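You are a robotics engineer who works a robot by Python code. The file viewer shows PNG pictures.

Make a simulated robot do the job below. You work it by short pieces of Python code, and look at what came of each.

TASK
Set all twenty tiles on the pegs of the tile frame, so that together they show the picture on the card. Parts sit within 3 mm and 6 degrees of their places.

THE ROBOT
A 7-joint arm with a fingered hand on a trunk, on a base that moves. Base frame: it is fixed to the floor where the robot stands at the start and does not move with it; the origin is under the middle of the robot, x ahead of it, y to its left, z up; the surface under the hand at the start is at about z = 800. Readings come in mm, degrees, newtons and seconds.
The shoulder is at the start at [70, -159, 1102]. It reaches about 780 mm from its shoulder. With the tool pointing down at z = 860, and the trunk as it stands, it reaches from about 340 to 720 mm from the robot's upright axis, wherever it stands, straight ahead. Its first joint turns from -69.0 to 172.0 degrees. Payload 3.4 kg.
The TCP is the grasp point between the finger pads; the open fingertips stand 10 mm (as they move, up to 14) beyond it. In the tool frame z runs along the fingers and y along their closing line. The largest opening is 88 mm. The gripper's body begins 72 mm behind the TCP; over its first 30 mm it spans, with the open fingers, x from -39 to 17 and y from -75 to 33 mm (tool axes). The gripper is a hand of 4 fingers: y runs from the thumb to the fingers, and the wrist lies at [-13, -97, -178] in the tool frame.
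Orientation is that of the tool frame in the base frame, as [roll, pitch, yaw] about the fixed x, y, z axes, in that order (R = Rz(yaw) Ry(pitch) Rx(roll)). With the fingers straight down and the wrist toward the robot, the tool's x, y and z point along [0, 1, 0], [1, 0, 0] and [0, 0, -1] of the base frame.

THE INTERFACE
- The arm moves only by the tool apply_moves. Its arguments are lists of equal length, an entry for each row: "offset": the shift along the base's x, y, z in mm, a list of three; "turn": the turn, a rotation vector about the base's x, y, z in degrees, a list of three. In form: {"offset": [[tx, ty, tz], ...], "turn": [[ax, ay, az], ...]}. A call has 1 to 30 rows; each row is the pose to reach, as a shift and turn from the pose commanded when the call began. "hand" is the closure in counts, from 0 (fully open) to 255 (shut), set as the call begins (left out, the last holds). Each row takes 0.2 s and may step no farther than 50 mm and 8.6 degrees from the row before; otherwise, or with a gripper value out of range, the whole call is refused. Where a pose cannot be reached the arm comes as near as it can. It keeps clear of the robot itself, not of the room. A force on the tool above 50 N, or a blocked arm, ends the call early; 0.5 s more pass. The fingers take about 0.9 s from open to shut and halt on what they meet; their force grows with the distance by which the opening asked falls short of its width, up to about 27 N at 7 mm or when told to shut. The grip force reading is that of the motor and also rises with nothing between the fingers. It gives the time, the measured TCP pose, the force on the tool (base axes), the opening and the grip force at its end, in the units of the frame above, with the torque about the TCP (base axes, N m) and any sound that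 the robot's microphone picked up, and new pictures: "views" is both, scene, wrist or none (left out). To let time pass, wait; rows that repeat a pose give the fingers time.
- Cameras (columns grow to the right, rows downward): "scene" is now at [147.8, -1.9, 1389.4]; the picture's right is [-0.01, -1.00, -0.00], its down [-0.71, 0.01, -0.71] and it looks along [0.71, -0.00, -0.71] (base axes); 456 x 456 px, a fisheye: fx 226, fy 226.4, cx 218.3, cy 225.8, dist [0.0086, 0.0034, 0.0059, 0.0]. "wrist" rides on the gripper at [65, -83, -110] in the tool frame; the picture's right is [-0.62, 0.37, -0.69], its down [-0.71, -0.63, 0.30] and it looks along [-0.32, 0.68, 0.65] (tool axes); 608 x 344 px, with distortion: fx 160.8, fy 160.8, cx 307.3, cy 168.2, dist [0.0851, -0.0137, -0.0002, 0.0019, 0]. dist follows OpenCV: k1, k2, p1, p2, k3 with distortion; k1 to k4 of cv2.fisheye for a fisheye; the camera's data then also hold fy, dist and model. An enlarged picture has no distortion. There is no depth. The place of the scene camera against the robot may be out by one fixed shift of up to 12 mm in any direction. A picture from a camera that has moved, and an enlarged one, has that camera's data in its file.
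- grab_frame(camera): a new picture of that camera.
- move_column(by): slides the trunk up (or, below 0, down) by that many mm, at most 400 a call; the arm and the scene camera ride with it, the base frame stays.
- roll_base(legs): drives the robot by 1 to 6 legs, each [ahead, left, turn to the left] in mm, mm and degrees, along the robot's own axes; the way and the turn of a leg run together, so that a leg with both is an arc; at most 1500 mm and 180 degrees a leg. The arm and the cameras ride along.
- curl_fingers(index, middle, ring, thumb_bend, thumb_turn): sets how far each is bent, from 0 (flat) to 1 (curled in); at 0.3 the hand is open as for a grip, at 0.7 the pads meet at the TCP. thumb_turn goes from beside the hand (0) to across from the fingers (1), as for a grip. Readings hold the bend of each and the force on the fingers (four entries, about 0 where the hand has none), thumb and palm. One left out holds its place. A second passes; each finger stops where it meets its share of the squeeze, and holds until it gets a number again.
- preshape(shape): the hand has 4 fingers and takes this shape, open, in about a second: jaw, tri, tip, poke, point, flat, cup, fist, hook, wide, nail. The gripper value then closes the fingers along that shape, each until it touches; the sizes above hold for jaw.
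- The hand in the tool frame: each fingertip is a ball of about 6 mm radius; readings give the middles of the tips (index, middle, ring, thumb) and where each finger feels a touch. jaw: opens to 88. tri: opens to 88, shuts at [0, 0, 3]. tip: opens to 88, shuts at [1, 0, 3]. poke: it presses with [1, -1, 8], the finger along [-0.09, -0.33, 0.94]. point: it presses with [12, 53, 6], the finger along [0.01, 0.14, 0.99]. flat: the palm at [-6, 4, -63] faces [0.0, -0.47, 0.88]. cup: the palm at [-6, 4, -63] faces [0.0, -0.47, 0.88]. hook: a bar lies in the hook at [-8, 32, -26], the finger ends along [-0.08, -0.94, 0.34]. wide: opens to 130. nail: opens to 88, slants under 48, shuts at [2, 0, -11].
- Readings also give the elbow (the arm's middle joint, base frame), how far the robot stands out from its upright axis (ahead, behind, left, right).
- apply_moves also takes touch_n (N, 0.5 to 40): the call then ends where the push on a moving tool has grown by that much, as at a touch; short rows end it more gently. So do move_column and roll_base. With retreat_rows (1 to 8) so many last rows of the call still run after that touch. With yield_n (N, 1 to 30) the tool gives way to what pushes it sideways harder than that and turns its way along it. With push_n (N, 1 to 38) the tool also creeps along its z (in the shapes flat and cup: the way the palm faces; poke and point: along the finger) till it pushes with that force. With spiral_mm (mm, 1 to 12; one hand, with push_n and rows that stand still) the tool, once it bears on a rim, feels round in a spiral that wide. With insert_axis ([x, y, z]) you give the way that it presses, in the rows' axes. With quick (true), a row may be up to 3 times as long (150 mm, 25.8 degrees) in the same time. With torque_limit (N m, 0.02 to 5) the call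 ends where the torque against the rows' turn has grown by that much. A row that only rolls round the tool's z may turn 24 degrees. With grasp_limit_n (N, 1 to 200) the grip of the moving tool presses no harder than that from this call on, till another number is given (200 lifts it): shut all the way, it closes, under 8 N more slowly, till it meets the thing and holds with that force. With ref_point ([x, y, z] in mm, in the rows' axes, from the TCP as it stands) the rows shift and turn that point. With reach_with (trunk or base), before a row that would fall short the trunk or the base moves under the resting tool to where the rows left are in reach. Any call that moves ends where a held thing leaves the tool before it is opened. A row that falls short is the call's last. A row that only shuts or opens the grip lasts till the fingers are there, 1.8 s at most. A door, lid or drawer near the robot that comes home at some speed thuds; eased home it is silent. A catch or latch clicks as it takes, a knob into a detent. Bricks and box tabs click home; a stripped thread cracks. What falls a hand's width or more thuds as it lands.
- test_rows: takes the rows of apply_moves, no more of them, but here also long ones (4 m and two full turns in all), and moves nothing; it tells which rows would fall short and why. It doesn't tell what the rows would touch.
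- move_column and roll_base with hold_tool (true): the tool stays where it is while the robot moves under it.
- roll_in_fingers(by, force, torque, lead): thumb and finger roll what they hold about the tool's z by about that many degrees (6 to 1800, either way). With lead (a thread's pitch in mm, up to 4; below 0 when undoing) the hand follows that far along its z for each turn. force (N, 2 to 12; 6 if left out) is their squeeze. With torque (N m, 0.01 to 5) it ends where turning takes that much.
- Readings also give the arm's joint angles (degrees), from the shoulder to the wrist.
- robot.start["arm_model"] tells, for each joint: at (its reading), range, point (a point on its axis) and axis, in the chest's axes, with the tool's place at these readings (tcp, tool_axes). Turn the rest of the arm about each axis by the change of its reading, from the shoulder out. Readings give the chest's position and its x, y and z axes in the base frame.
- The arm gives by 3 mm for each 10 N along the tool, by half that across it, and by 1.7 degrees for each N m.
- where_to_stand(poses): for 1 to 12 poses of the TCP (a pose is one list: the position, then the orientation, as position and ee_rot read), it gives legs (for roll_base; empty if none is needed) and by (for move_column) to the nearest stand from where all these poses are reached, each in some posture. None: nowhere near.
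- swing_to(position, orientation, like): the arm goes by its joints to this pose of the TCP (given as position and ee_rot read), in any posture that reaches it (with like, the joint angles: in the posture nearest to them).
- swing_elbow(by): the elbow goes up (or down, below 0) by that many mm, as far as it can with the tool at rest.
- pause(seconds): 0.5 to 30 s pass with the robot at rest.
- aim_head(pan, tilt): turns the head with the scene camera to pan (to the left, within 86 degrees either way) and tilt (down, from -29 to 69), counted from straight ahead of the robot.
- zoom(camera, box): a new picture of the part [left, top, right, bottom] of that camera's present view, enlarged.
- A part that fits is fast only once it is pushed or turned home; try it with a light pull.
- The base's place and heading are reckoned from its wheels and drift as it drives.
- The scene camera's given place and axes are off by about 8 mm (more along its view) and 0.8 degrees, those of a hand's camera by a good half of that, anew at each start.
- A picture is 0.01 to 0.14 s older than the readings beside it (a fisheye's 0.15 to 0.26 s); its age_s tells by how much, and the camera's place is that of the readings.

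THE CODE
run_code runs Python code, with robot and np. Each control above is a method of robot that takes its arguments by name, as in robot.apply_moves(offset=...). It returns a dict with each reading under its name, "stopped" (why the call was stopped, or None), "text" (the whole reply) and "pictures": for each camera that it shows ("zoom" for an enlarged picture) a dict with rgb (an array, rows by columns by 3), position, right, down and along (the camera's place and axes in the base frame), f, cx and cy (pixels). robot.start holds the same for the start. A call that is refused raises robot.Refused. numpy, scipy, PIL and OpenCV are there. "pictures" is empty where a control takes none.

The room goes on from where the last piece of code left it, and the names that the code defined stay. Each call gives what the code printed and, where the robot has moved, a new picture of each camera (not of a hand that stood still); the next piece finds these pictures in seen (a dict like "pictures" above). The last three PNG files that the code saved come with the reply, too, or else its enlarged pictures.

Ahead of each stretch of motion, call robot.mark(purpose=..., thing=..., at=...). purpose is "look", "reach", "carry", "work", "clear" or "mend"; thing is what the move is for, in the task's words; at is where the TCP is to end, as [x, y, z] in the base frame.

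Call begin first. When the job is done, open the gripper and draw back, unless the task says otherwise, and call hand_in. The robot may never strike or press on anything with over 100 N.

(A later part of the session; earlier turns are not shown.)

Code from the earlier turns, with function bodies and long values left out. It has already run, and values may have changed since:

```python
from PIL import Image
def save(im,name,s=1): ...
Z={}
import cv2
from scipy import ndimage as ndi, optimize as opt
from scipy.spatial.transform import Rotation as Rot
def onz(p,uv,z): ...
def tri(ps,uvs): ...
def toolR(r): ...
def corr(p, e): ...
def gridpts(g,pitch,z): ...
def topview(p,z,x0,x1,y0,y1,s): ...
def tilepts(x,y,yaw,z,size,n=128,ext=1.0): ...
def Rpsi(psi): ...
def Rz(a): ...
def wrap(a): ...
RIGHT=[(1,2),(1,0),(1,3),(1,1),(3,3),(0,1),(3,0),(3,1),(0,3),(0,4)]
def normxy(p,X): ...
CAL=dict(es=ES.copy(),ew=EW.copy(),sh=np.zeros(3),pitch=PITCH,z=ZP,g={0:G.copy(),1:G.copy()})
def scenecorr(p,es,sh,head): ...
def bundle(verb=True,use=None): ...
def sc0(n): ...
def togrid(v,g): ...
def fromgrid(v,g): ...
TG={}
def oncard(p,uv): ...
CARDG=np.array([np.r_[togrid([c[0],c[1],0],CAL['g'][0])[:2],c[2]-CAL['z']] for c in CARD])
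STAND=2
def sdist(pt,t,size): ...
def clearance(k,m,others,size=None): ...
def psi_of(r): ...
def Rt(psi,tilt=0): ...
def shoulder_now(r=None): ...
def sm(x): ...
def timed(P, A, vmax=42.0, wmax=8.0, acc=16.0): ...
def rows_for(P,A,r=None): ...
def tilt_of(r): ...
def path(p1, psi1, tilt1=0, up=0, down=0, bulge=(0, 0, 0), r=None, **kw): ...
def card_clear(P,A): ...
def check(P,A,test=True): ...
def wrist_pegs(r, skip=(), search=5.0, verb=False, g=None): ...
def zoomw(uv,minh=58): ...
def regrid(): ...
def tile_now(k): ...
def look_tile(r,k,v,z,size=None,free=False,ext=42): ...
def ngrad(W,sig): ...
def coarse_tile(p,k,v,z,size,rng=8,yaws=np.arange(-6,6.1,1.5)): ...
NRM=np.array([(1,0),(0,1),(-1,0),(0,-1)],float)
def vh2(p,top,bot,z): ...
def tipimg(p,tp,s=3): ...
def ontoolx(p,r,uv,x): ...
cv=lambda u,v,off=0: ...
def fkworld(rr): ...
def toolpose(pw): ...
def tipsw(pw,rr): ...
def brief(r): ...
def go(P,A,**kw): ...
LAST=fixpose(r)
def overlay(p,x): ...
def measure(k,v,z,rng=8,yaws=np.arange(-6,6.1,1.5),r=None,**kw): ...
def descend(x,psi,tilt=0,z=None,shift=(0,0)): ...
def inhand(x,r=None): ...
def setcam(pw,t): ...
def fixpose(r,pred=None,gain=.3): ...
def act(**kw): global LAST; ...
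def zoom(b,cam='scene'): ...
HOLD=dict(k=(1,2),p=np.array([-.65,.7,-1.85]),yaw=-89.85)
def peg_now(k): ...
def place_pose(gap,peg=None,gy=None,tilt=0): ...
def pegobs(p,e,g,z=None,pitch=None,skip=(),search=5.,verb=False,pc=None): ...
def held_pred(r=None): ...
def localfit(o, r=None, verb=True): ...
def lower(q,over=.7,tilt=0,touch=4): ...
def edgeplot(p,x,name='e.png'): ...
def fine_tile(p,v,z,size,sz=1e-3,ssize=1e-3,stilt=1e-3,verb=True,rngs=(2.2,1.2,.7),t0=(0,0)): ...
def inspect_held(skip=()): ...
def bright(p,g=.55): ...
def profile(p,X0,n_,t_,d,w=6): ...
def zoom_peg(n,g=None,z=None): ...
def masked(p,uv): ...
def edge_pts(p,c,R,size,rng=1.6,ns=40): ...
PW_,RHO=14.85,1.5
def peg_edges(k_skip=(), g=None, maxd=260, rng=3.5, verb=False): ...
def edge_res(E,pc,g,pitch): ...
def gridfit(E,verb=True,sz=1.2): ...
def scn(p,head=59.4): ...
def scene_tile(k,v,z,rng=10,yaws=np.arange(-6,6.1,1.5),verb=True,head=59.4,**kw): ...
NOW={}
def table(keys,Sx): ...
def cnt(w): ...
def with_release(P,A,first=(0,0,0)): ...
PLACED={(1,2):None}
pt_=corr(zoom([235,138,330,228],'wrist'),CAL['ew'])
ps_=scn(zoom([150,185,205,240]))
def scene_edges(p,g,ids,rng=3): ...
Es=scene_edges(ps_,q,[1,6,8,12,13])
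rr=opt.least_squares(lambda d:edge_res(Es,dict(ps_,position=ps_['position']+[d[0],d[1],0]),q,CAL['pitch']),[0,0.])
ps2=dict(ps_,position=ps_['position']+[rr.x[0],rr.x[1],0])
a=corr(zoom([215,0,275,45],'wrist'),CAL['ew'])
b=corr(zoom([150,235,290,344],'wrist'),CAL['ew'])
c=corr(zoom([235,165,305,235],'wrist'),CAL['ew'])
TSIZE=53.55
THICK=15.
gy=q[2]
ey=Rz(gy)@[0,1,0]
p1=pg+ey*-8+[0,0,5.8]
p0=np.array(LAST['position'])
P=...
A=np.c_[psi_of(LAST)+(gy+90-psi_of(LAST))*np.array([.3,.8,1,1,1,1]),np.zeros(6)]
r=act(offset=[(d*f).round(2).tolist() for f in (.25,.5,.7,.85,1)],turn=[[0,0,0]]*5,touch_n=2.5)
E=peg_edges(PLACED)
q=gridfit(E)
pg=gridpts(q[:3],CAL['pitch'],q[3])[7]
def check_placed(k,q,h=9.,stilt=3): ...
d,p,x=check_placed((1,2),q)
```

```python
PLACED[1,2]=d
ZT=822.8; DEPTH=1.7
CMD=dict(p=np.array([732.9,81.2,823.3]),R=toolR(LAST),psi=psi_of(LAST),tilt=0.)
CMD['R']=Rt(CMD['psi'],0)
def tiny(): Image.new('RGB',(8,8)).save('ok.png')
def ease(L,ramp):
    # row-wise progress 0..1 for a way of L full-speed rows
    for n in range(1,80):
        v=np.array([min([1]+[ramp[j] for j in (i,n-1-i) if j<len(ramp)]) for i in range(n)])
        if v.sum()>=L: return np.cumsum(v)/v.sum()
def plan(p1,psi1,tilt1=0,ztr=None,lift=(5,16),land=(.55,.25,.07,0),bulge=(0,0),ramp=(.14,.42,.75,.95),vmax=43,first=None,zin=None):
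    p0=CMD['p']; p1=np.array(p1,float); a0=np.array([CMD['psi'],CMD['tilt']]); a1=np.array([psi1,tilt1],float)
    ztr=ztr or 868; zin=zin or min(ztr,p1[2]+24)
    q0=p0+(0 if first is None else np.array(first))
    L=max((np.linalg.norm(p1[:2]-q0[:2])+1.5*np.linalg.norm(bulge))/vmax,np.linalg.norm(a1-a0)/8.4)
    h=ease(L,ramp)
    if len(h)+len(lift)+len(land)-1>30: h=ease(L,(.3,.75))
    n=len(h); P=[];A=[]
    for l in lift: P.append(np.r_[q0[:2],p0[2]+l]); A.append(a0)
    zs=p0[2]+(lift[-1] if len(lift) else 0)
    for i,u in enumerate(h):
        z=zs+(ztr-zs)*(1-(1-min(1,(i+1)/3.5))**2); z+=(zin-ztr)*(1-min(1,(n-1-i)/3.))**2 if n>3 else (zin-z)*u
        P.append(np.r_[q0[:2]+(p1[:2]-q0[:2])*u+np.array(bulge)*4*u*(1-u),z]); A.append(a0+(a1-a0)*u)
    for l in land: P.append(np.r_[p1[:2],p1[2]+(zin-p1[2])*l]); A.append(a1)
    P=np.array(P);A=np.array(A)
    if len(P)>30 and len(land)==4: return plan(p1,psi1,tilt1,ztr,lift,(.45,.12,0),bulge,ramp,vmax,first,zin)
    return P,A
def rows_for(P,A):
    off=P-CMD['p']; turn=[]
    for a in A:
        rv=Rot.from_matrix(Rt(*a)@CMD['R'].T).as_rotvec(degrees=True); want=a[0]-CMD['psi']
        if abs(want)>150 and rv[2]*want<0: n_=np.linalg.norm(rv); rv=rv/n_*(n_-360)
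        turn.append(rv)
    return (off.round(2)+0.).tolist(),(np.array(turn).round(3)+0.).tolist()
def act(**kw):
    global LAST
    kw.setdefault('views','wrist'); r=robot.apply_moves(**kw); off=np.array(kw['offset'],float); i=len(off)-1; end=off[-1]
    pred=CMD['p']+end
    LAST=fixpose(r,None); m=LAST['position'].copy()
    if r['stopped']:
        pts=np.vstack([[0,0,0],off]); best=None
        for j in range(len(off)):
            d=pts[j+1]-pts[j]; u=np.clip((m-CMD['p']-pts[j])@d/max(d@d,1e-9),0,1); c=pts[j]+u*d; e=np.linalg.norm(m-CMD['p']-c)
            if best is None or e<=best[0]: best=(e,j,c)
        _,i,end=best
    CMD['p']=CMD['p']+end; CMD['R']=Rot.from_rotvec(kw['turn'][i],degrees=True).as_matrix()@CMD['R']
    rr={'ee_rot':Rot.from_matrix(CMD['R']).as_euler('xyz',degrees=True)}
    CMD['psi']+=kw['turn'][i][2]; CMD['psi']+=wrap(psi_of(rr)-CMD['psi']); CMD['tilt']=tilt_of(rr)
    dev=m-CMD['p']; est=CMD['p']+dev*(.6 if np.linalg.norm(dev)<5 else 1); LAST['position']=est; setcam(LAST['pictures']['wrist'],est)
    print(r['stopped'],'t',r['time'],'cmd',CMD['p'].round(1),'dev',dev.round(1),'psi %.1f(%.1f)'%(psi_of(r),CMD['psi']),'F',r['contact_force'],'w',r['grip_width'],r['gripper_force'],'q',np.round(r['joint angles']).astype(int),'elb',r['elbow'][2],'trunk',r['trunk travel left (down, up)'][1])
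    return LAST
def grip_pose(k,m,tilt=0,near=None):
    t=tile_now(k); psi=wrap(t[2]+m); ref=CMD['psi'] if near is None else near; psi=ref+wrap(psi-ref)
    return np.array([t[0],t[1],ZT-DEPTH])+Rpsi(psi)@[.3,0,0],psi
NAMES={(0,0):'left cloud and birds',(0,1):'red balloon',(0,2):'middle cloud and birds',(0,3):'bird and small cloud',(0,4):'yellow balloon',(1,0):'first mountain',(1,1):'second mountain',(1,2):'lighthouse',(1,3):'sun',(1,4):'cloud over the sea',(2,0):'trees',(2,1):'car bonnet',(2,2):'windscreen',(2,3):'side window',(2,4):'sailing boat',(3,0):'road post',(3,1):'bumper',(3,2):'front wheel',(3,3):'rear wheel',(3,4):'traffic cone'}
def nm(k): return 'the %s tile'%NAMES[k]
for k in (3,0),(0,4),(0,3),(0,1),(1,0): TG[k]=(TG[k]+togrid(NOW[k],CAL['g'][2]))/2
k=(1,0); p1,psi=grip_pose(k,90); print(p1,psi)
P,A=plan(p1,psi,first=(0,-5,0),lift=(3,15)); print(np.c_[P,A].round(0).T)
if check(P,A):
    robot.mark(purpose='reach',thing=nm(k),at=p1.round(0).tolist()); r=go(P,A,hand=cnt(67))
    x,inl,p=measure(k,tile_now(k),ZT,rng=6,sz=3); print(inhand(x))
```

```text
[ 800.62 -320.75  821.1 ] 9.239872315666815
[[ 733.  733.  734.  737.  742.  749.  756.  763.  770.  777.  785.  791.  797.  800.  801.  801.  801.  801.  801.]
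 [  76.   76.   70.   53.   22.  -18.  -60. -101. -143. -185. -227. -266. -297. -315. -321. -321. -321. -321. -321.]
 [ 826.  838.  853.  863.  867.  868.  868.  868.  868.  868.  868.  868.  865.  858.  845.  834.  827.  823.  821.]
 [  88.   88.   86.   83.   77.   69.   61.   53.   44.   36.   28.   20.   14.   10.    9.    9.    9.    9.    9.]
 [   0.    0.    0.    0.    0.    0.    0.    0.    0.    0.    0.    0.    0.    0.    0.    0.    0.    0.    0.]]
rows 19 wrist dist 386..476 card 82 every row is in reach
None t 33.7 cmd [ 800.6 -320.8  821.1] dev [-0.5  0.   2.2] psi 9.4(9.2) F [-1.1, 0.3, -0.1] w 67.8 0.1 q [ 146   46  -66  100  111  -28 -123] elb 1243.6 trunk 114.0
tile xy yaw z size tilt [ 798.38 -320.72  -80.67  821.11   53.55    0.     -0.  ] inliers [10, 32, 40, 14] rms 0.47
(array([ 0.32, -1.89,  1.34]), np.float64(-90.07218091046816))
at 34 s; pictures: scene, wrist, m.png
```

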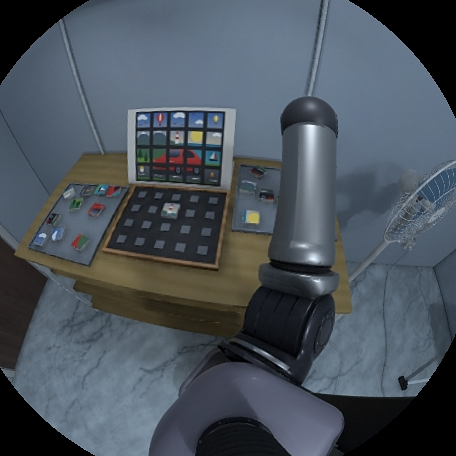

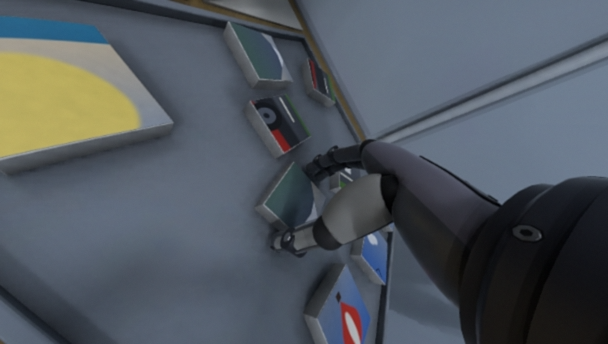

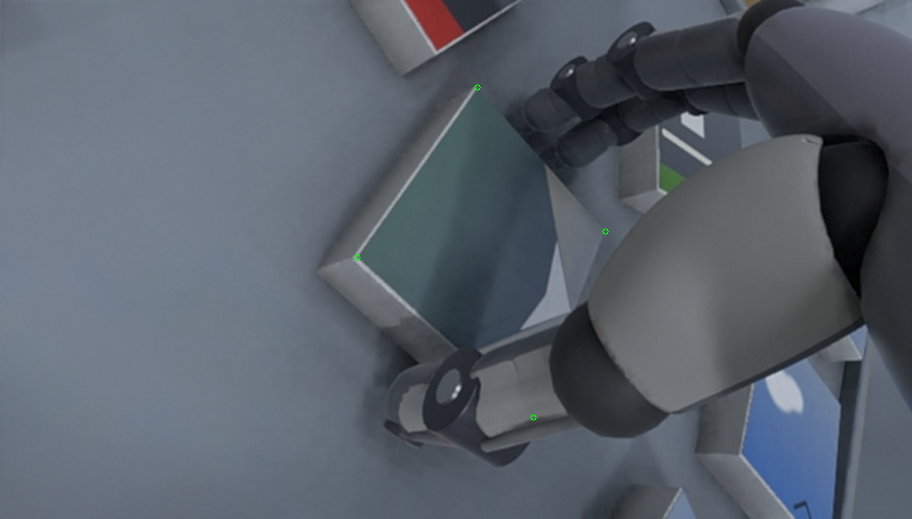

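```python
def update_tiles(keys,ref=None):
    # ref: (key, measured) ties this picture to the model; else use the pose estimate
    for k in keys:
        try:
            t=tile_now(k); x_,inl,_=measure(k,t,ref[3] if ref is not None else ZT,rng=7,verb=False,sz=1.)
            good=sorted(inl)[1]>=12 and min(max(inl[0],inl[2]),max(inl[1],inl[3]))>=25
            print('  ',k,x_[:3]-t,'z %.1f'%x_[3],inl,good)
            if good: TG[k]=togrid(x_[:3],CAL['g'][STAND])
        except Exception as e: print('  ',k,'failed',e)
update_tiles([(3,3),(1,1),(1,3),(3,1)],x)
d=toolR(LAST)@[0.6,-1.9,0]+[0,0,-2.2]
r=act(offset=[d.round(2).tolist()],turn=[[0,0,0]],hand=cnt(60))
x,inl,p=measure(k,x[:3],x[3],rng=4,yaws=[-1,0,1],sz=3); print(inhand(x))
r=act(offset=[[0,0,0]],turn=[[0,0,0]],hand=cnt(40),grasp_limit_n=9); print(r['fingertips'],r['finger forces'])
def inspect_held(prior=None,sz=.7,stilt=1.2,rng=3):
    v,z=held_pred() if prior is None else prior; k=HOLD['k']; p=corr(zoom([250,147,350,245],'wrist'),CAL['ew']); v2,_=coarse_tile(p,k,v,z,TSIZE,rng,[-2,-1,0,1,2])
    x,inl=fine_tile(p,v2,z,TSIZE,sz=sz,stilt=stilt,verb=False); save(cv2.resize(overlay(p,x),None,fx=.6,fy=.6,interpolation=cv2.INTER_AREA),'m.png')
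    a,yw=inhand(x); R=toolR(LAST); n_=R.T@(Rot.from_rotvec(np.radians([x[5],x[6],0])).as_matrix()[:,2])
    print('in hand',a,'yaw %.1f'%yw,'tilt',x[5:],inl); HOLD.update(p=a,yaw=yw,n=n_); return x
HOLD=dict(k=k); xh=inspect_held((x[:3],x[3]))
```

```text
(3, 3) [-1.25  0.75  0.02] z 820.2 [37, 40, 40, 40] True
   (1, 1) [-4.27  1.85 -1.22] z 821.0 [38, 40, 35, 27] True
   (1, 3) [ 6.65 -4.72 -2.19] z 821.1 [0, 38, 0, 0] False
   (3, 1) [1.91 0.6  0.39] z 820.0 [33, 23, 18, 34] True
None t 34.5 cmd [ 798.6 -320.5  818.9] dev [-0.8  0.4  2.2] psi 9.4(9.2) F [-1.1, -0.3, -0.1] w 60.4 0.1 q [ 146   46  -66  100  112  -28 -124] elb 1239.9 trunk 114.0
tile xy yaw z size tilt [ 798.08 -321.14  -80.68  820.84   53.55   -0.      0.  ] inliers [0, 27, 40, 14] rms 0.41
(array([-0.86, -0.23, -0.61]), np.float64(-90.06871555585687))
None t 35.7 cmd [ 798.6 -320.5  818.9] dev [-0.8  0.3  2.2] psi 9.4(9.2) F [-0.4, -0.1, 0.3] w 49.7 9.1 q [ 146   46  -66  100  112  -28 -124] elb 1239.9 trunk 114.0
[[6.8, 31.1, 4.6], [-6.9, 31.0, 2.9], [-21.1, -5.6, -50.3], [0.0, -31.0, 2.9]] [3.9, 4.8, 0.0, 0.1, 8.6, 0.0]
in hand [-0.55  0.31 -0.6 ] yaw -90.5 tilt [-0.08  0.15] [0, 22, 40, 15]
at 36 s; pictures: scene, wrist, m.png
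```

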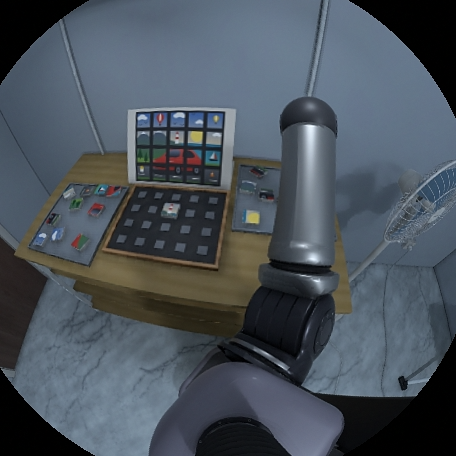

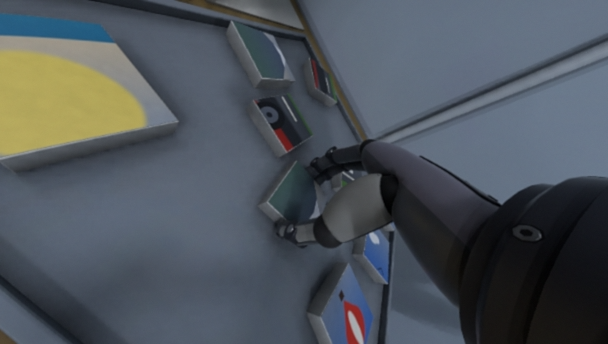

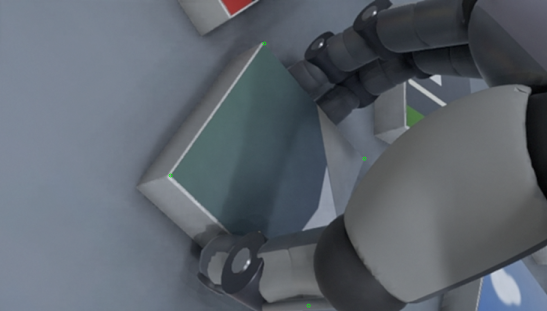

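```python
ZG=818.0
def socket_in_tool(): return HOLD['p']-HOLD['n']*THICK
def place_pose(gap,peg=None,gy=None,tilt=0,near=None):
    peg=peg_now(HOLD['k']) if peg is None else peg; gy=CAL['g'][STAND][2] if gy is None else gy
    ref=CMD['psi'] if near is None else near; psi=ref+wrap(gy-HOLD['yaw']-ref)
    return peg+[0,0,gap]-Rt(psi,tilt)@socket_in_tool(),psi
def carry(near,tilt=0,gap=9,**kw):
    k=HOLD['k']; p1,psi=place_pose(gap,tilt=tilt,near=near); p1[2]-=1.5
    kw.setdefault('ztr',866); kw.setdefault('land',(.5,.15,0)); kw.setdefault('zin',p1[2]+16); kw.setdefault('lift',(6,19))
    P,A=plan(p1,psi,tilt,**kw)
    if not check(P,A) or len(P)>30 or card_clear(P,A)<12: print('NOT RUN'); return None
    robot.mark(purpose='carry',thing=nm(k),at=(p1-[0,0,gap+5]).round(0).tolist()); return go(P,A)
def align():
    k=HOLD['k']; E=peg_edges(list(PLACED)+[k]); q=gridfit(E); xh=inspect_held()
    peg=gridpts(q[:3],CAL['pitch'],q[3])[k[0]*5+k[1]]; p1,psi=place_pose(0,peg,q[2],CMD['tilt'])
    d=p1-LAST['position']; dpsi=wrap(psi-psi_of(LAST)); true=LAST['position']-(q[[0,1,3]]-np.r_[CAL['g'][STAND][:2],CAL['z']])
    print('to go',d,'turn %.2f'%dpsi,'true-cmd',true-CMD['p']); return d,dpsi,q
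r=carry(88)
if r: d,dpsi,q=align()
```

```text
rows 21 wrist dist 384..549 card 73 every row is in reach
None t 41.0 cmd [736.8 209.2 841.2] dev [ 0.4 -0.3  2.1] psi 88.5(88.4) F [-0.1, 0.3, -1.3] w 49.3 9.1 q [104  12 -23  46  65 -48 -84] elb 1141.2 trunk 114.0
grid here - model [-0.32 -0.39 -0.13 -0.19] sd [0.09 0.07 0.04 0.1 ] edges 12 bad 0 med 0.3
in hand [-0.91  0.09 -0.62] yaw -90.4 tilt [0.11 0.61] [0, 23, 40, 15]
to go [-0.48 -0.08 -8.98] turn -0.40 true-cmd [0.56 0.19 1.47]
at 41 s; pictures: scene, wrist, m.png
```

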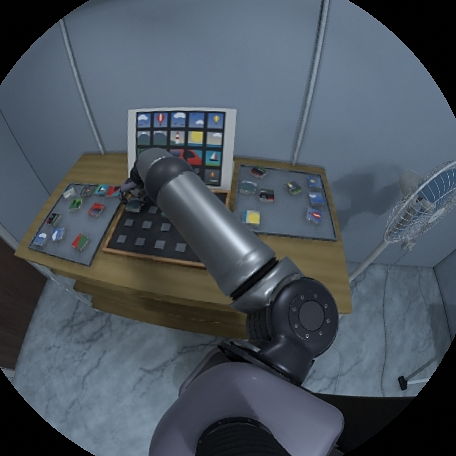

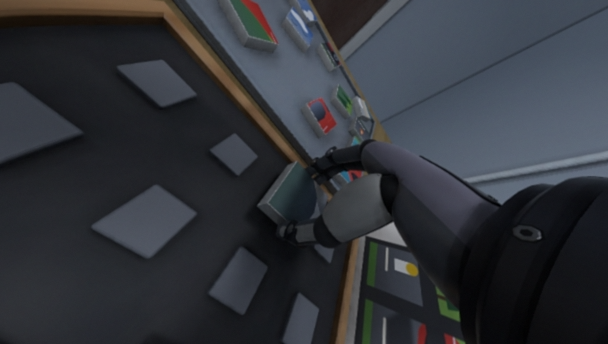

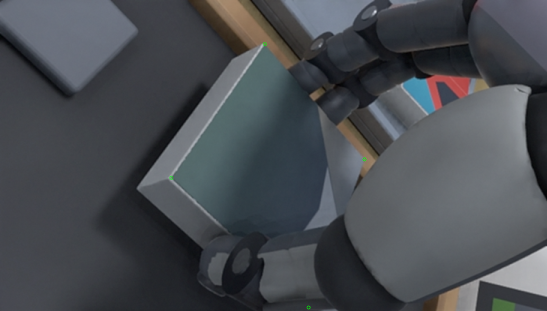

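```python
def lower(d,dpsi,depth=5.7,touch=7):
    zs=[d[2]*.45,d[2]+1,d[2]-depth*.55,d[2]-depth]; fs=[.9,1,1,1]
    r=act(offset=[[round(float(d[0]*f),2),round(float(d[1]*f),2),round(float(z),2)] for f,z in zip(fs,zs)],turn=[[0,0,round(float(dpsi*f),2)] for f in fs],touch_n=touch)
    d2,dp2,q=align(); print('SUNK %.1f'%d2[2],'finger forces',r['finger forces']); return d2,dp2,q
d2,dp2,q=lower(d,dpsi)
```

```text
None t 42.2 cmd [736.3 209.1 826.5] dev [1.1 1.  2.1] psi 88.0(88.0) F [0.1, -1.0, -0.4] w 49.3 8.8 q [101  12 -24  44  68 -48 -85] elb 1134.6 trunk 114.0
grid here - model [-0.17 -0.35 -0.1   0.04] sd [0.09 0.08 0.04 0.12] edges 11 bad 0 med 0.31
in hand [-0.95  0.21 -0.69] yaw -90.1 tilt [ 0.41 -0.02] [0, 29, 40, 15]
to go [-0.59 -0.92  5.87] turn -0.16 true-cmd [0.82 0.93 1.22]
SUNK 5.9 finger forces [3.6, 4.7, 0.0, 0.0, 8.5, 0.1]
at 42 s; pictures: scene, wrist, m.png
```

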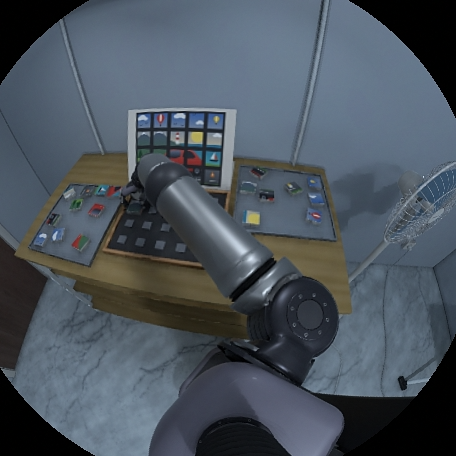

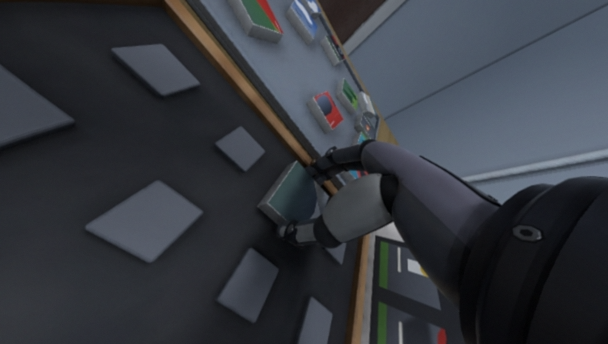

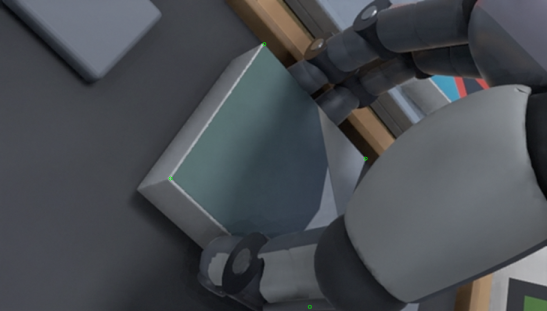

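```python
def release(w=60,shift=None):
    k=HOLD['k']; robot.mark(purpose='clear',thing=nm(k),at=(CMD['p']+[0,0,30]).round(0).tolist())
    r=act(offset=[[0,0,0]] if shift is None else shift,turn=[[0,0,0]]*(1 if shift is None else len(shift)),hand=cnt(w)); PLACED[k]=None; print('finger forces',r['finger forces'],'tips',r['fingertips']); return r
def reach(k,m,w=67,tilt=0,near=None,z=None,**kw):
    p1,psi=grip_pose(k,m,near=near); p1[2]=ZG if z is None else z
    P,A=plan(p1,psi,tilt,**kw); print(k,p1,psi)
    if not check(P,A) or len(P)>30 or card_clear(P,A)<12: print('NOT RUN'); return None
    robot.mark(purpose='reach',thing=nm(k),at=p1.round(0).tolist()); r=go(P,A,hand=cnt(w))
    x,inl,p=measure(k,tile_now(k),LAST['position'][2]+1.5,rng=6,sz=3,verb=False); print('tile in tool',inhand(x),inl); return x
r=release(60)
E=peg_edges(PLACED); q=gridfit(E); PLACED[k],_,_=check_placed(k,q,stilt=1)
```

```text
None t 43.6 cmd [736.3 209.1 826.5] dev [1.  0.9 2.1] psi 87.9(88.0) F [0.4, 0.0, 0.2] w 61.7 0.0 q [101  12 -24  44  68 -48 -85] elb 1134.6 trunk 114.0
finger forces [0.0, 0.1, 0.0, 0.0, 0.0, 0.0] tips [[7.6, 36.5, 3.2], [-6.8, 36.3, 3.3], [-21.6, -6.2, -47.8], [0.1, -37.0, 2.4]]
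grid here - model [-0.14 -0.29 -0.11  0.  ] sd [0.09 0.08 0.04 0.13] edges 11 bad 0 med 0.35
(1, 0) offset, height over peg [0.26 0.37 9.15] yaw 0.0 tilt [ 0.08 -0.2 ] [0, 40, 40, 14]
at 44 s; pictures: scene, wrist, m.png
```

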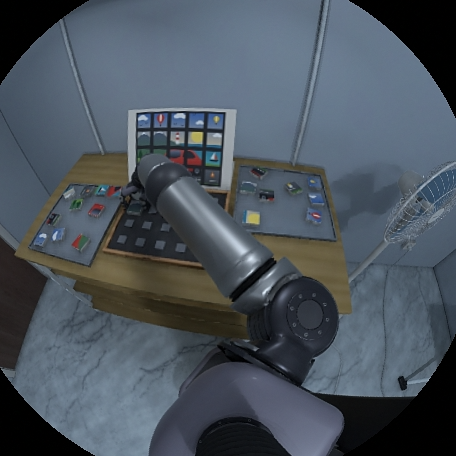

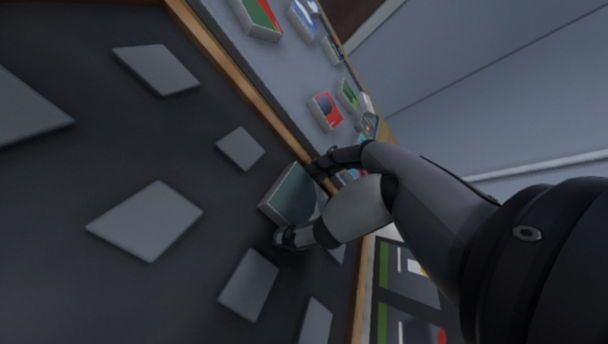

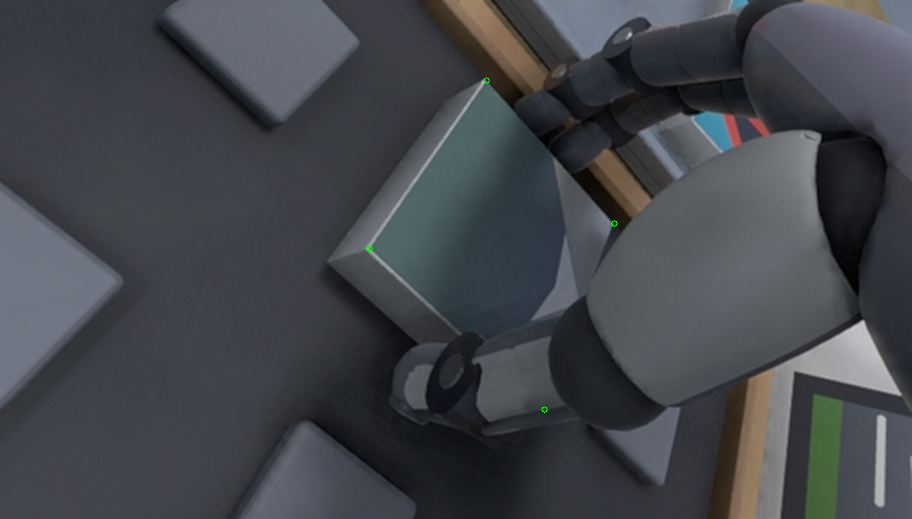

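```python
def grasp(k,x,lim=(3.0,2.6)):
    global HOLD
    a,yw=inhand(x); yw0=wrap(yw-90*round(yw/90))
    if abs(a[0]+.3)>4 or abs(a[1])>lim[0] or not(-4.5<a[2]<.4) or abs(yw0)>4:
        d=toolR(LAST)@[a[0]+.3,a[1],a[2]+1.5]; print('correcting',d,yw0)
        act(offset=[d.round(2).tolist()],turn=[[0,0,round(float(yw0),2)]],hand=cnt(60))
        x,inl,p=measure(k,x[:3],x[3],rng=4,yaws=[-1,0,1],sz=3,verb=False)
    r=act(offset=[[0,0,0]],turn=[[0,0,0]],hand=cnt(40),grasp_limit_n=9); print(r['fingertips'],r['finger forces'])
    HOLD=dict(k=k); return inspect_held((x[:3],x[3]),rng=5)
k=(1,1); x=reach(k,0,w=66,first=(0,-2,0),lift=(5,16))
if x is not None: xh=grasp(k,x)
```

```text
(1, 1) [ 878.34 -183.46  818.  ] -8.85461423805495
rows 22 wrist dist 444..549 card 2 every row is in reach
NOT RUN
at 44 s; pictures: scene, wrist
```

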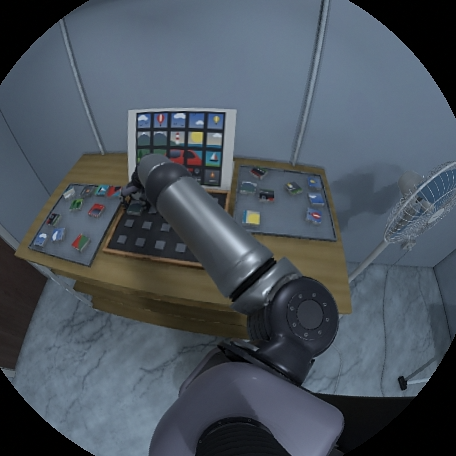

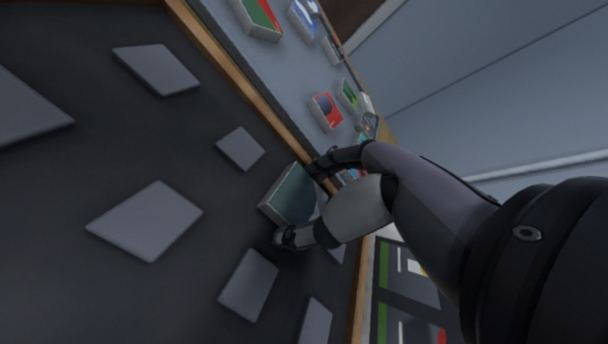

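```python
_plan=plan
def safeplan(p1,psi,tilt=0,**kw):
    if 'bulge' in kw: return _plan(p1,psi,tilt,**kw)
    need=min(28,card_clear([np.array(p1)],[[psi,tilt]])-4,card_clear([CMD['p']],[[CMD['psi'],CMD['tilt']]])-4); Sx=shoulder_now()
    for b in (0,-20,20,-40,40,-60,60,-80,80):
        P,A=_plan(p1,psi,tilt,bulge=(b,0),**kw); d=np.array([np.linalg.norm(p+Rt(*a)@[-12.5,-97,-178]-Sx) for p,a in zip(P,A)])
        if card_clear(P,A)>=need and d.min()>=min(285,d[0]-8,d[-1]-8) and d.max()<=max(555,d[0]+4,d[-1]+4): break
    else: b=0; P,A=_plan(p1,psi,tilt,**kw); print('no good bulge')
    if b: print('bulge',b)
    return P,A
def reach(k,m,w=67,tilt=0,near=None,z=None,**kw):
    p1,psi=grip_pose(k,m,near=near); p1[2]=ZG if z is None else z
    P,A=safeplan(p1,psi,tilt,**kw); print(k,p1,psi)
    if not check(P,A) or len(P)>30 or card_clear(P,A)<12: print('NOT RUN'); return None
    robot.mark(purpose='reach',thing=nm(k),at=p1.round(0).tolist()); r=go(P,A,hand=cnt(w))
    x,inl,p=measure(k,tile_now(k),LAST['position'][2]+1.5,rng=6,sz=3,verb=False); print('tile in tool',inhand(x),inl); return x
def carry(near,tilt=0,gap=9,**kw):
    k=HOLD['k']; p1,psi=place_pose(gap,tilt=tilt,near=near); p1-=BIAS
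    kw.setdefault('ztr',866); kw.setdefault('land',(.5,.15,0)); kw.setdefault('zin',p1[2]+16); kw.setdefault('lift',(6,19))
    P,A=safeplan(p1,psi,tilt,**kw)
    if not check(P,A) or len(P)>30 or card_clear(P,A)<12: print('NOT RUN'); return None
    robot.mark(purpose='carry',thing=nm(k),at=(p1-[0,0,gap+5]).round(0).tolist()); return go(P,A)
BIAS=np.array([.4,.3,1.5])
k=(1,1); x=reach(k,0,w=66,first=(0,-2,0),lift=(5,16))
if x is not None: xh=grasp(k,x)
```

```text
no good bulge
(1, 1) [ 878.34 -183.46  818.  ] -8.85461423805495
rows 22 wrist dist 444..549 card 2 every row is in reach
NOT RUN
at 44 s; pictures: scene, wrist
```

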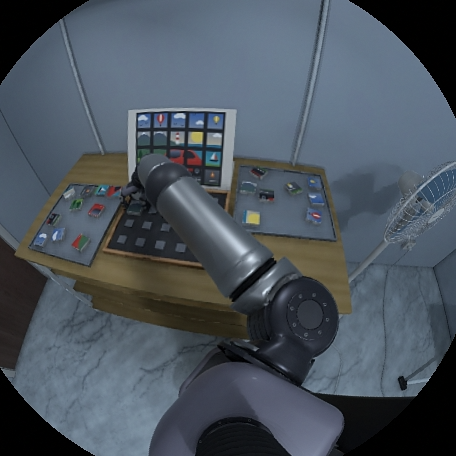

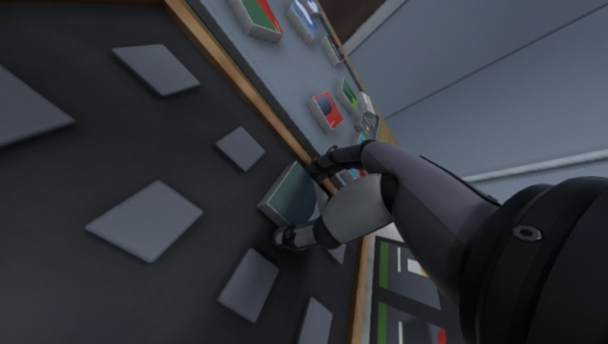

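```python
def _plan(p1,psi1,tilt1=0,ztr=None,lift=(5,16),land=(.55,.25,.07,0),bulge=(0,0),skew=(1,1),ramp=(.14,.42,.75,.95),vmax=43,first=None,zin=None):
    p0=CMD['p']; p1=np.array(p1,float); a0=np.array([CMD['psi'],CMD['tilt']]); a1=np.array([psi1,tilt1],float)
    ztr=ztr or 866; zin=zin or min(ztr,p1[2]+24)
    q0=p0+(0 if first is None else np.array(first))
    U=np.linspace(0,1,201); sh=U**skew[0]*(1-U)**skew[1]; sh/=sh.max()
    XY=q0[:2]+(p1[:2]-q0[:2])*U[:,None]+np.array(bulge)*sh[:,None]
    s=np.r_[0,np.cumsum(np.linalg.norm(np.diff(XY,axis=0),axis=1))]+U*1e-6
    L=max(s[-1]/vmax,np.linalg.norm(a1-a0)/8.4); h=ease(L,ramp)
    if len(h)+len(lift)+len(land)-1>30: h=ease(L,(.3,.75))
    n=len(h); P=[];A=[]
    for l in lift: P.append(np.r_[q0[:2],p0[2]+l]); A.append(a0)
    zs=p0[2]+(lift[-1] if len(lift) else 0)
    for i,u in enumerate(h):
        z=zs+(ztr-zs)*(1-(1-min(1,(i+1)/3.5))**2); z+=(zin-ztr)*(1-min(1,(n-1-i)/3.))**2 if n>3 else (zin-z)*u
        P.append([np.interp(u*s[-1],s,XY[:,0]),np.interp(u*s[-1],s,XY[:,1]),z]); A.append(a0+(a1-a0)*u)
    for l in land: P.append(np.r_[p1[:2],p1[2]+(zin-p1[2])*l]); A.append(a1)
    P=np.array(P);A=np.array(A)
    if len(P)>30 and len(land)>2: return _plan(p1,psi1,tilt1,ztr,lift,(.45,.12,0) if len(land)==4 else (.3,0),bulge,skew,ramp,vmax,first,zin)
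    return P,A
def safeplan(p1,psi,tilt=0,**kw):
    if 'bulge' in kw: return _plan(p1,psi,tilt,**kw)
    need=min(26,card_clear([np.array(p1)],[[psi,tilt]])-5,card_clear([CMD['p']],[[CMD['psi'],CMD['tilt']]])-5); Sx=shoulder_now(); best=None
    for b in (0,-20,20,-35,35,-50,50,-65,65,-80,80):
        for sk in ((1,1),(3,1),(1,3),(6,1),(1,6)):
            P,A=_plan(p1,psi,tilt,bulge=(b,0),skew=sk,**kw); d=np.array([np.linalg.norm(p+Rt(*a)@[-12.5,-97,-178]-Sx) for p,a in zip(P,A)])
            sc=min(card_clear(P,A)-need,d.min()-min(285,d[0]-8,d[-1]-8),max(555,d[0]+4,d[-1]+4)-d.max())
            if best is None or sc>best[0]: best=(sc,P,A,b,sk)
            if sc>=0 or b==0: break
        if best[0]>=0: break
    if best[3] or best[0]<0: print('bulge',best[3],best[4],'margin %.0f'%best[0])
    return best[1],best[2]
k=(1,1); x=reach(k,0,w=66,first=(0,-2,0),lift=(5,16))
if x is not None: xh=grasp(k,x)
```

```text
bulge -50 (6, 1) margin 6
(1, 1) [ 878.34 -183.46  818.  ] -8.85461423805495
rows 22 wrist dist 403..549 card 33 every row is in reach
None t 48.3 cmd [ 878.3 -183.5  818. ] dev [-1.1 -0.4  2.5] psi -8.5(-8.9) F [-0.2, -0.2, 0.2] w 67.5 0.1 q [130  41 -36  82 115   4 -98] elb 1214.0 trunk 114.0
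tile in tool (array([-1.6 , -0.38, -2.18]), np.float64(-0.3729377985810345)) [21, 40, 14, 0]
None t 49.7 cmd [ 878.3 -183.5  818. ] dev [-1.1 -0.8  2.3] psi -8.5(-8.9) F [-0.4, 1.0, 0.8] w 49.7 9.6 q [130  41 -36  82 114   4 -98] elb 1214.0 trunk 114.0
[[8.6, 30.1, 2.7], [-7.0, 30.0, 2.4], [-21.3, -6.2, -51.0], [0.5, -32.0, 3.3]] [3.7, 4.7, 0.1, 0.0, 8.4, 0.1]
in hand [-0.92 -0.77 -2.34] yaw -0.6 tilt [-0.04 -0.2 ] [33, 40, 14, 0]
at 50 s; pictures: scene, wrist, m.png
```

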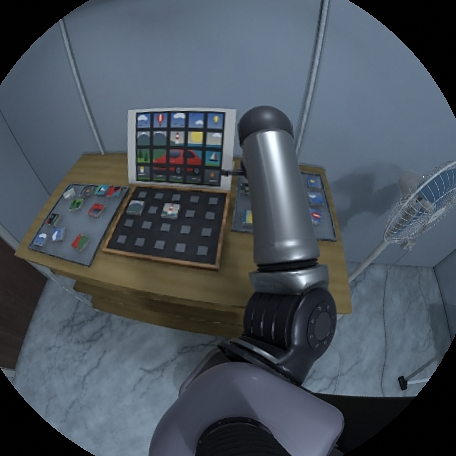

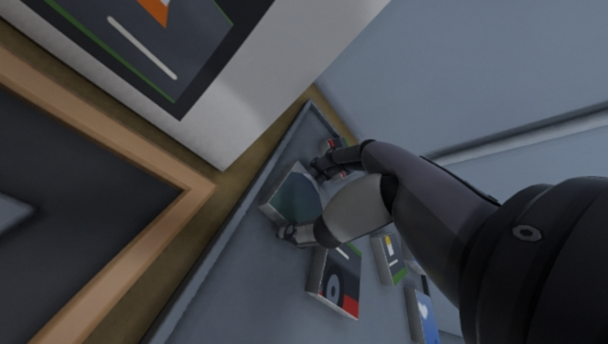

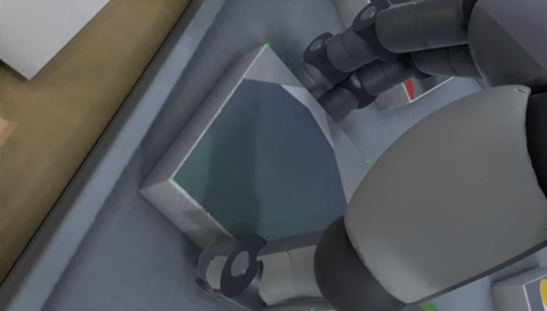

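```python
def card_clear(P,A):
    g=CAL['g'][STAND]; C=np.array([np.r_[fromgrid([c[0],c[1],0],g)[:2],c[2]+CAL['z']] for c in CARDG])
    u,v=np.meshgrid(np.linspace(0,1,45),np.linspace(0,1,30)); X=C[3]+u.reshape(-1,1)*(C[2]-C[3])+v.reshape(-1,1)*(C[0]-C[3])
    sph=[([65,-83,-110],17),([30,-85,-125],14),([-13,-97,-178],45),([-10,-55,-120],45),([-10,-10,-80],36),([-10,25,-55],28),([0,42,-25],18),([0,40,3],12),([0,-40,3],10),([0,-48,-40],16)]+[([a,b,5],8) for a in(-24,24) for b in (-24,24)]
    Cc=np.array([s[0] for s in sph],float); rad=np.array([s[1] for s in sph])
    from scipy.spatial import cKDTree
    T=cKDTree(X); return min((T.query(p+Cc@Rt(*a).T)[0]-rad).min() for p,a in zip(P,A))
def setdown(d,dpsi,w=60,**kw):
    k=HOLD['k']
    if np.hypot(d[0],d[1])>4 or abs(dpsi)>3 or not(-14<d[2]<-5): print('CHECK before lowering'); return False
    d2,dp2,q=lower(d,dpsi)
    if d2[2]<4.4 or np.hypot(d2[0],d2[1])>2.2: print('NOT SEATED'); return False
    release(w,**kw); E=peg_edges(PLACED); q=gridfit(E); PLACED[k],p,x=check_placed(k,q,stilt=1)
    save(cv2.resize(overlay(p,x),None,fx=.6,fy=.6,interpolation=cv2.INTER_AREA),'m.png'); return True
r=carry(-2)
if r: d,dpsi,q=align(); ok=setdown(d,dpsi,64)
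```

```text
bulge -50 (1, 6) margin 2
rows 18 wrist dist 399..485 card 28 every row is in reach
None t 53.8 cmd [735.1 142.4 839.4] dev [1.1 1.2 2.2] psi -1.7(-1.6) F [-0.3, -0.3, -0.2] w 49.4 9.3 q [119   5 -10  76 128  29 -84] elb 1214.3 trunk 114.0
grid here - model [ 0.02  1.42 -0.05 -0.3 ] sd [0.09 0.06 0.04 0.09] edges 11 bad 0 med 0.2
in hand [-0.9  -0.78 -2.43] yaw -0.3 tilt [-0.62 -0.45] [39, 40, 14, 0]
to go [-0.18  1.07 -9.21] turn -0.26 true-cmd [ 0.63 -0.71  1.62]
None t 55.0 cmd [734.9 143.4 824.5] dev [ 0.4 -1.1  0.8] psi -1.7(-1.9) F [0.6, 0.3, 0.5] w 48.1 8.5 q [117   5 -10  75 127  28 -82] elb 1204.2 trunk 114.0
grid here - model [-1.01  0.94  0.01 -0.64] sd [0.09 0.05 0.03 0.1 ] edges 10 bad 0 med 0.21
in hand [-1.17 -0.39 -2.48] yaw -0.4 tilt [-0.18 -0.12] [39, 37, 14, 0]
to go [-1.    1.12  6.16] turn -0.08 true-cmd [ 1.26 -1.62  1.11]
SUNK 6.2 finger forces [4.1, 5.1, 0.1, 0.0, 8.1, 0.0]
None t 56.3 cmd [734.9 143.4 824.5] dev [ 1.  -0.1  1.8] psi -1.8(-1.9) F [0.1, -0.7, -0.2] w 63.9 0.0 q [117   5 -10  75 127  28 -82] elb 1204.2 trunk 114.0
finger forces [0.0, 0.1, 0.1, 0.0, 0.0, 0.0] tips [[8.5, 38.3, 4.1], [-7.1, 38.7, 3.8], [-20.9, -6.1, -47.6], [-1.3, -40.2, 2.6]]
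grid here - model [-0.06  1.6  -0.04 -0.42] sd [0.09 0.05 0.04 0.12] edges 9 bad 0 med 0.36
(1, 1) offset, height over peg [ 0.29 -0.8   9.31] yaw 0.1 tilt [0.25 0.02] [32, 34, 14, 0]
at 56 s; pictures: scene, wrist, m.png
```

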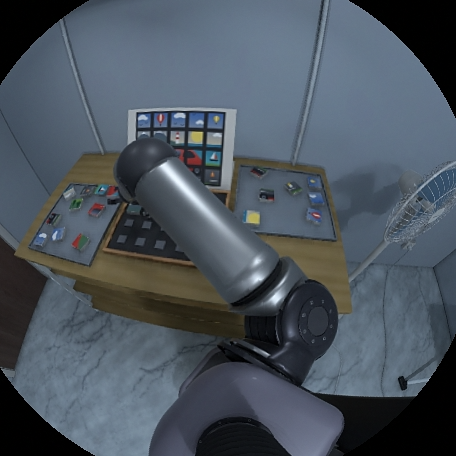

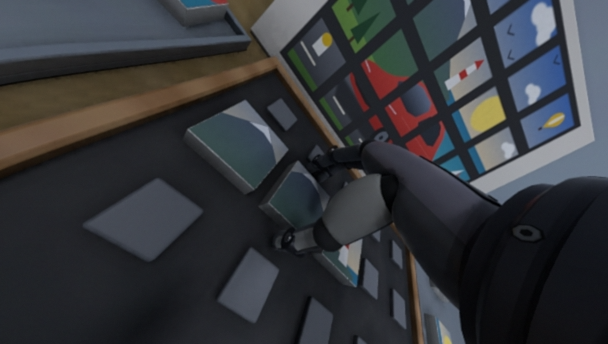

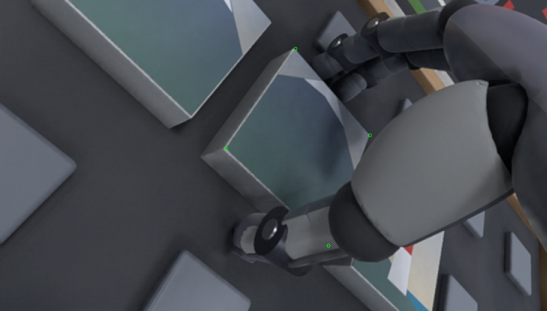

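```python
k=(1,3); t=tile_now(k); x_,inl,p_=scene_tile(k,t,ZT,verb=False); t3=tile_now((3,3)); x3_,_,_=scene_tile((3,3),t3,ZT,verb=False)
print(x_[:3]-t,x3_[:3]-t3); TG[k]=togrid(x_[:3]-np.r_[(x3_[:2]-t3[:2])*.7,0],CAL['g'][2])
x=reach(k,0,w=67)
if x is not None:
    xh=grasp(k,x); r=carry(-2)
    if r: d,dpsi,q=align(); ok=setdown(d,dpsi,65)
```

```text
[ 8.25 -9.01 -1.89] [-1.08  0.14 -0.5 ]
(1, 3) [ 792.64 -248.19  818.  ] -93.02173083068672
rows 21 wrist dist 440..489 card 66 every row is in reach
None t 61.6 cmd [ 792.6 -248.2  818. ] dev [-0.9  0.3  2.4] psi -93.0(-93.0) F [-0.5, 0.3, -0.6] w 68.3 0.1 q [129  41 -30  79 138  56 -48] elb 1210.3 trunk 114.0
tile in tool (array([-1.56, -0.55, -1.82]), np.float64(-0.19674245046638816)) [5, 34, 0, 0]
None t 63.0 cmd [ 792.6 -248.2  818. ] dev [-1.   0.4  2.3] psi -93.0(-93.0) F [-0.9, -0.1, 0.0] w 39.9 0.0 q [129  41 -30  79 138  56 -48] elb 1210.3 trunk 114.0
[[6.4, 26.1, 3.2], [-6.8, 25.8, 3.3], [-20.5, -5.2, -46.1], [-0.5, -26.4, 3.3]] [0.1, 0.0, 0.1, 0.0, 0.0, 0.0]
in hand [-1.33 -6.11 -1.83] yaw -0.3 tilt [-0.04 -0.  ] [0, 32, 0, 0]
rows 20 wrist dist 391..479 card 68 every row is in reach
None t 67.5 cmd [735.4   6.9 839.9] dev [-0.1  0.8  1.2] psi -1.9(-1.9) F [0.0, -0.6, -0.2] w 40.0 0.1 q [131   8 -23 105  84  12 -43] elb 1263.7 trunk 114.0
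grid here - model [-0.78  1.42  0.01 -1.04] sd [0.07 0.06 0.03 0.08] edges 14 bad 0 med 0.57
in hand [-2.69 -5.9  -1.98] yaw 0.2 tilt [ 0.43 -0.58] [8, 15, 8, 0]
to go [-0.57  2.56 -9.43] turn -0.48 true-cmd [ 0.74 -0.91  1.78]
None t 68.8 cmd [734.8   9.4 824.8] dev [-0.3  0.5  1.4] psi -2.5(-2.4) F [-1.1, 0.3, 0.3] w 40.0 0.0 q [128   9 -22 104  80  14 -38] elb 1251.2 trunk 114.0
grid here - model [-0.53  1.59 -0.06 -0.72] sd [0.08 0.07 0.05 0.09] edges 13 bad 0 med 0.76
in hand [-7.49 -8.08 -2.03] yaw 2.7 tilt [0.04 0.02] [0, 11, 0, 0]
to go [3.09 4.77 5.89] turn -2.51 true-cmd [ 0.38 -1.31  1.54]
SUNK 5.9 finger forces [0.0, 0.0, 0.0, 0.1, 0.0, 0.1]
NOT SEATED
at 69 s; pictures: scene, wrist, m.png
```

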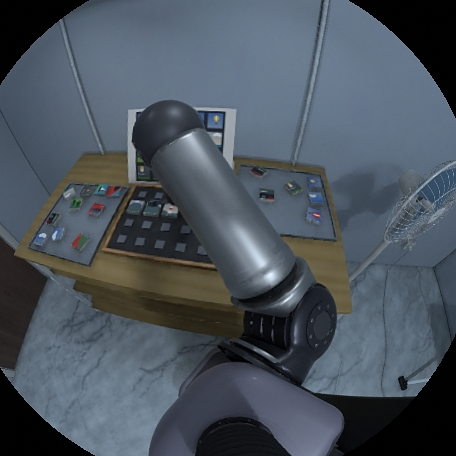

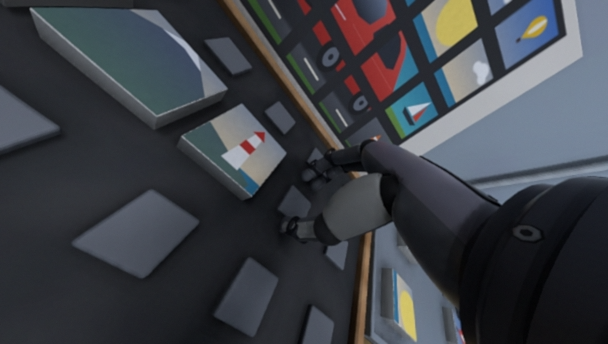

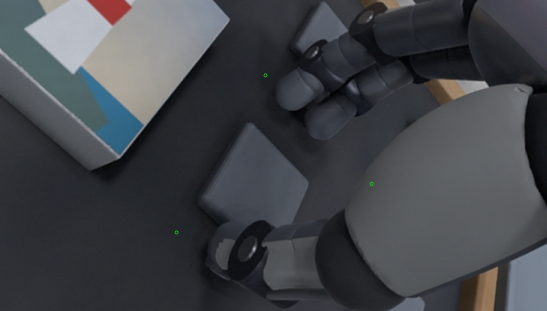

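```python
Z['rt2']=scn(zoom([232,160,340,245])); 
pw_=corr(zoom([360,240,470,344],'wrist'),CAL['ew'])
tv=topview(Z['rt2'],ZT,670,1030,-520,-120,2)
for kk in RIGHT:
    if kk in PLACED: continue
    t=tile_now(kk); C=tilepts(*t,ZT,108,2)[[0,1,3,2]]; cv2.polylines(tv,[np.c_[(-120-C[:,1])*2,(1030-C[:,0])*2].astype(np.int32)],True,(255,255,0),1)
save(tv,'tv.png'); save(bright(pw_,.7),'m.png')
```

```text
at 69 s; pictures: tv.png, m.png
```

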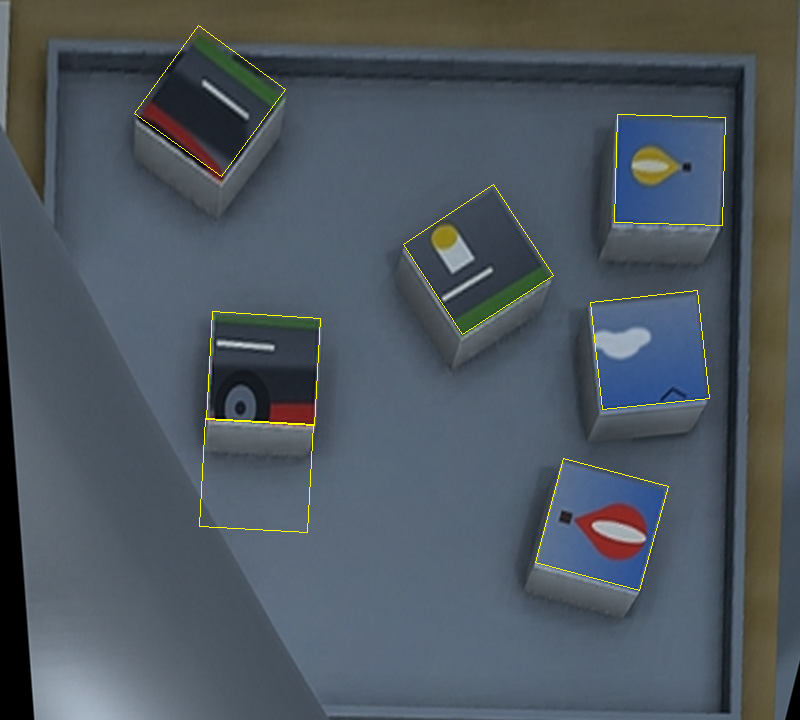

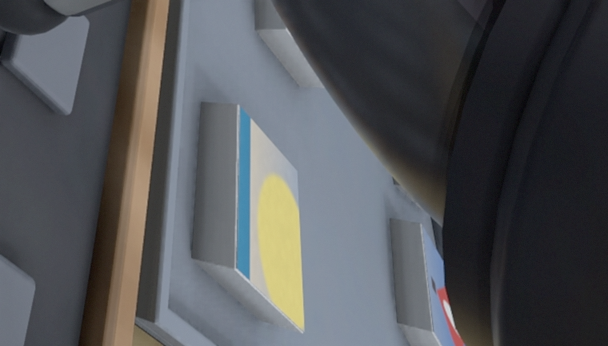

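```python
X=onz(pw_,[(240,106),(236,267),(304,332),(299,172)],ZT-1); print(X,X.mean(0))
up=X[2]+X[3]-X[0]-X[1]; v=np.r_[X.mean(0)[:2],np.degrees(np.arctan2(up[1],up[0]))]; print(v)
v2,_=coarse_tile(pw_,(1,3),v,ZT-1,TSIZE,6); x_,inl=fine_tile(pw_,v2,ZT-1,TSIZE,sz=1.)
save(overlay(pw_,x_),'m.png')
```

```text
[[ 758.98 -173.61  821.8 ]
 [ 705.97 -170.33  821.8 ]
 [ 703.25 -224.44  821.8 ]
 [ 756.97 -229.17  821.8 ]] [ 731.29 -199.39  821.8 ]
[ 731.29 -199.39  -92.47]
numpy/_core/fromnumeric.py:3860: RuntimeWarning: Mean of empty slice.
  return _methods._mean(a, axis=axis, dtype=dtype,
numpy/_core/_methods.py:144: RuntimeWarning: invalid value encountered in scalar divide
  ret = ret.dtype.type(ret / rcount)
tile xy yaw z size tilt [ 730.91 -198.97  -92.47  821.8    53.55    0.      0.  ] inliers [0, 0, 0, 0] rms nan
at 69 s; pictures: m.png
```

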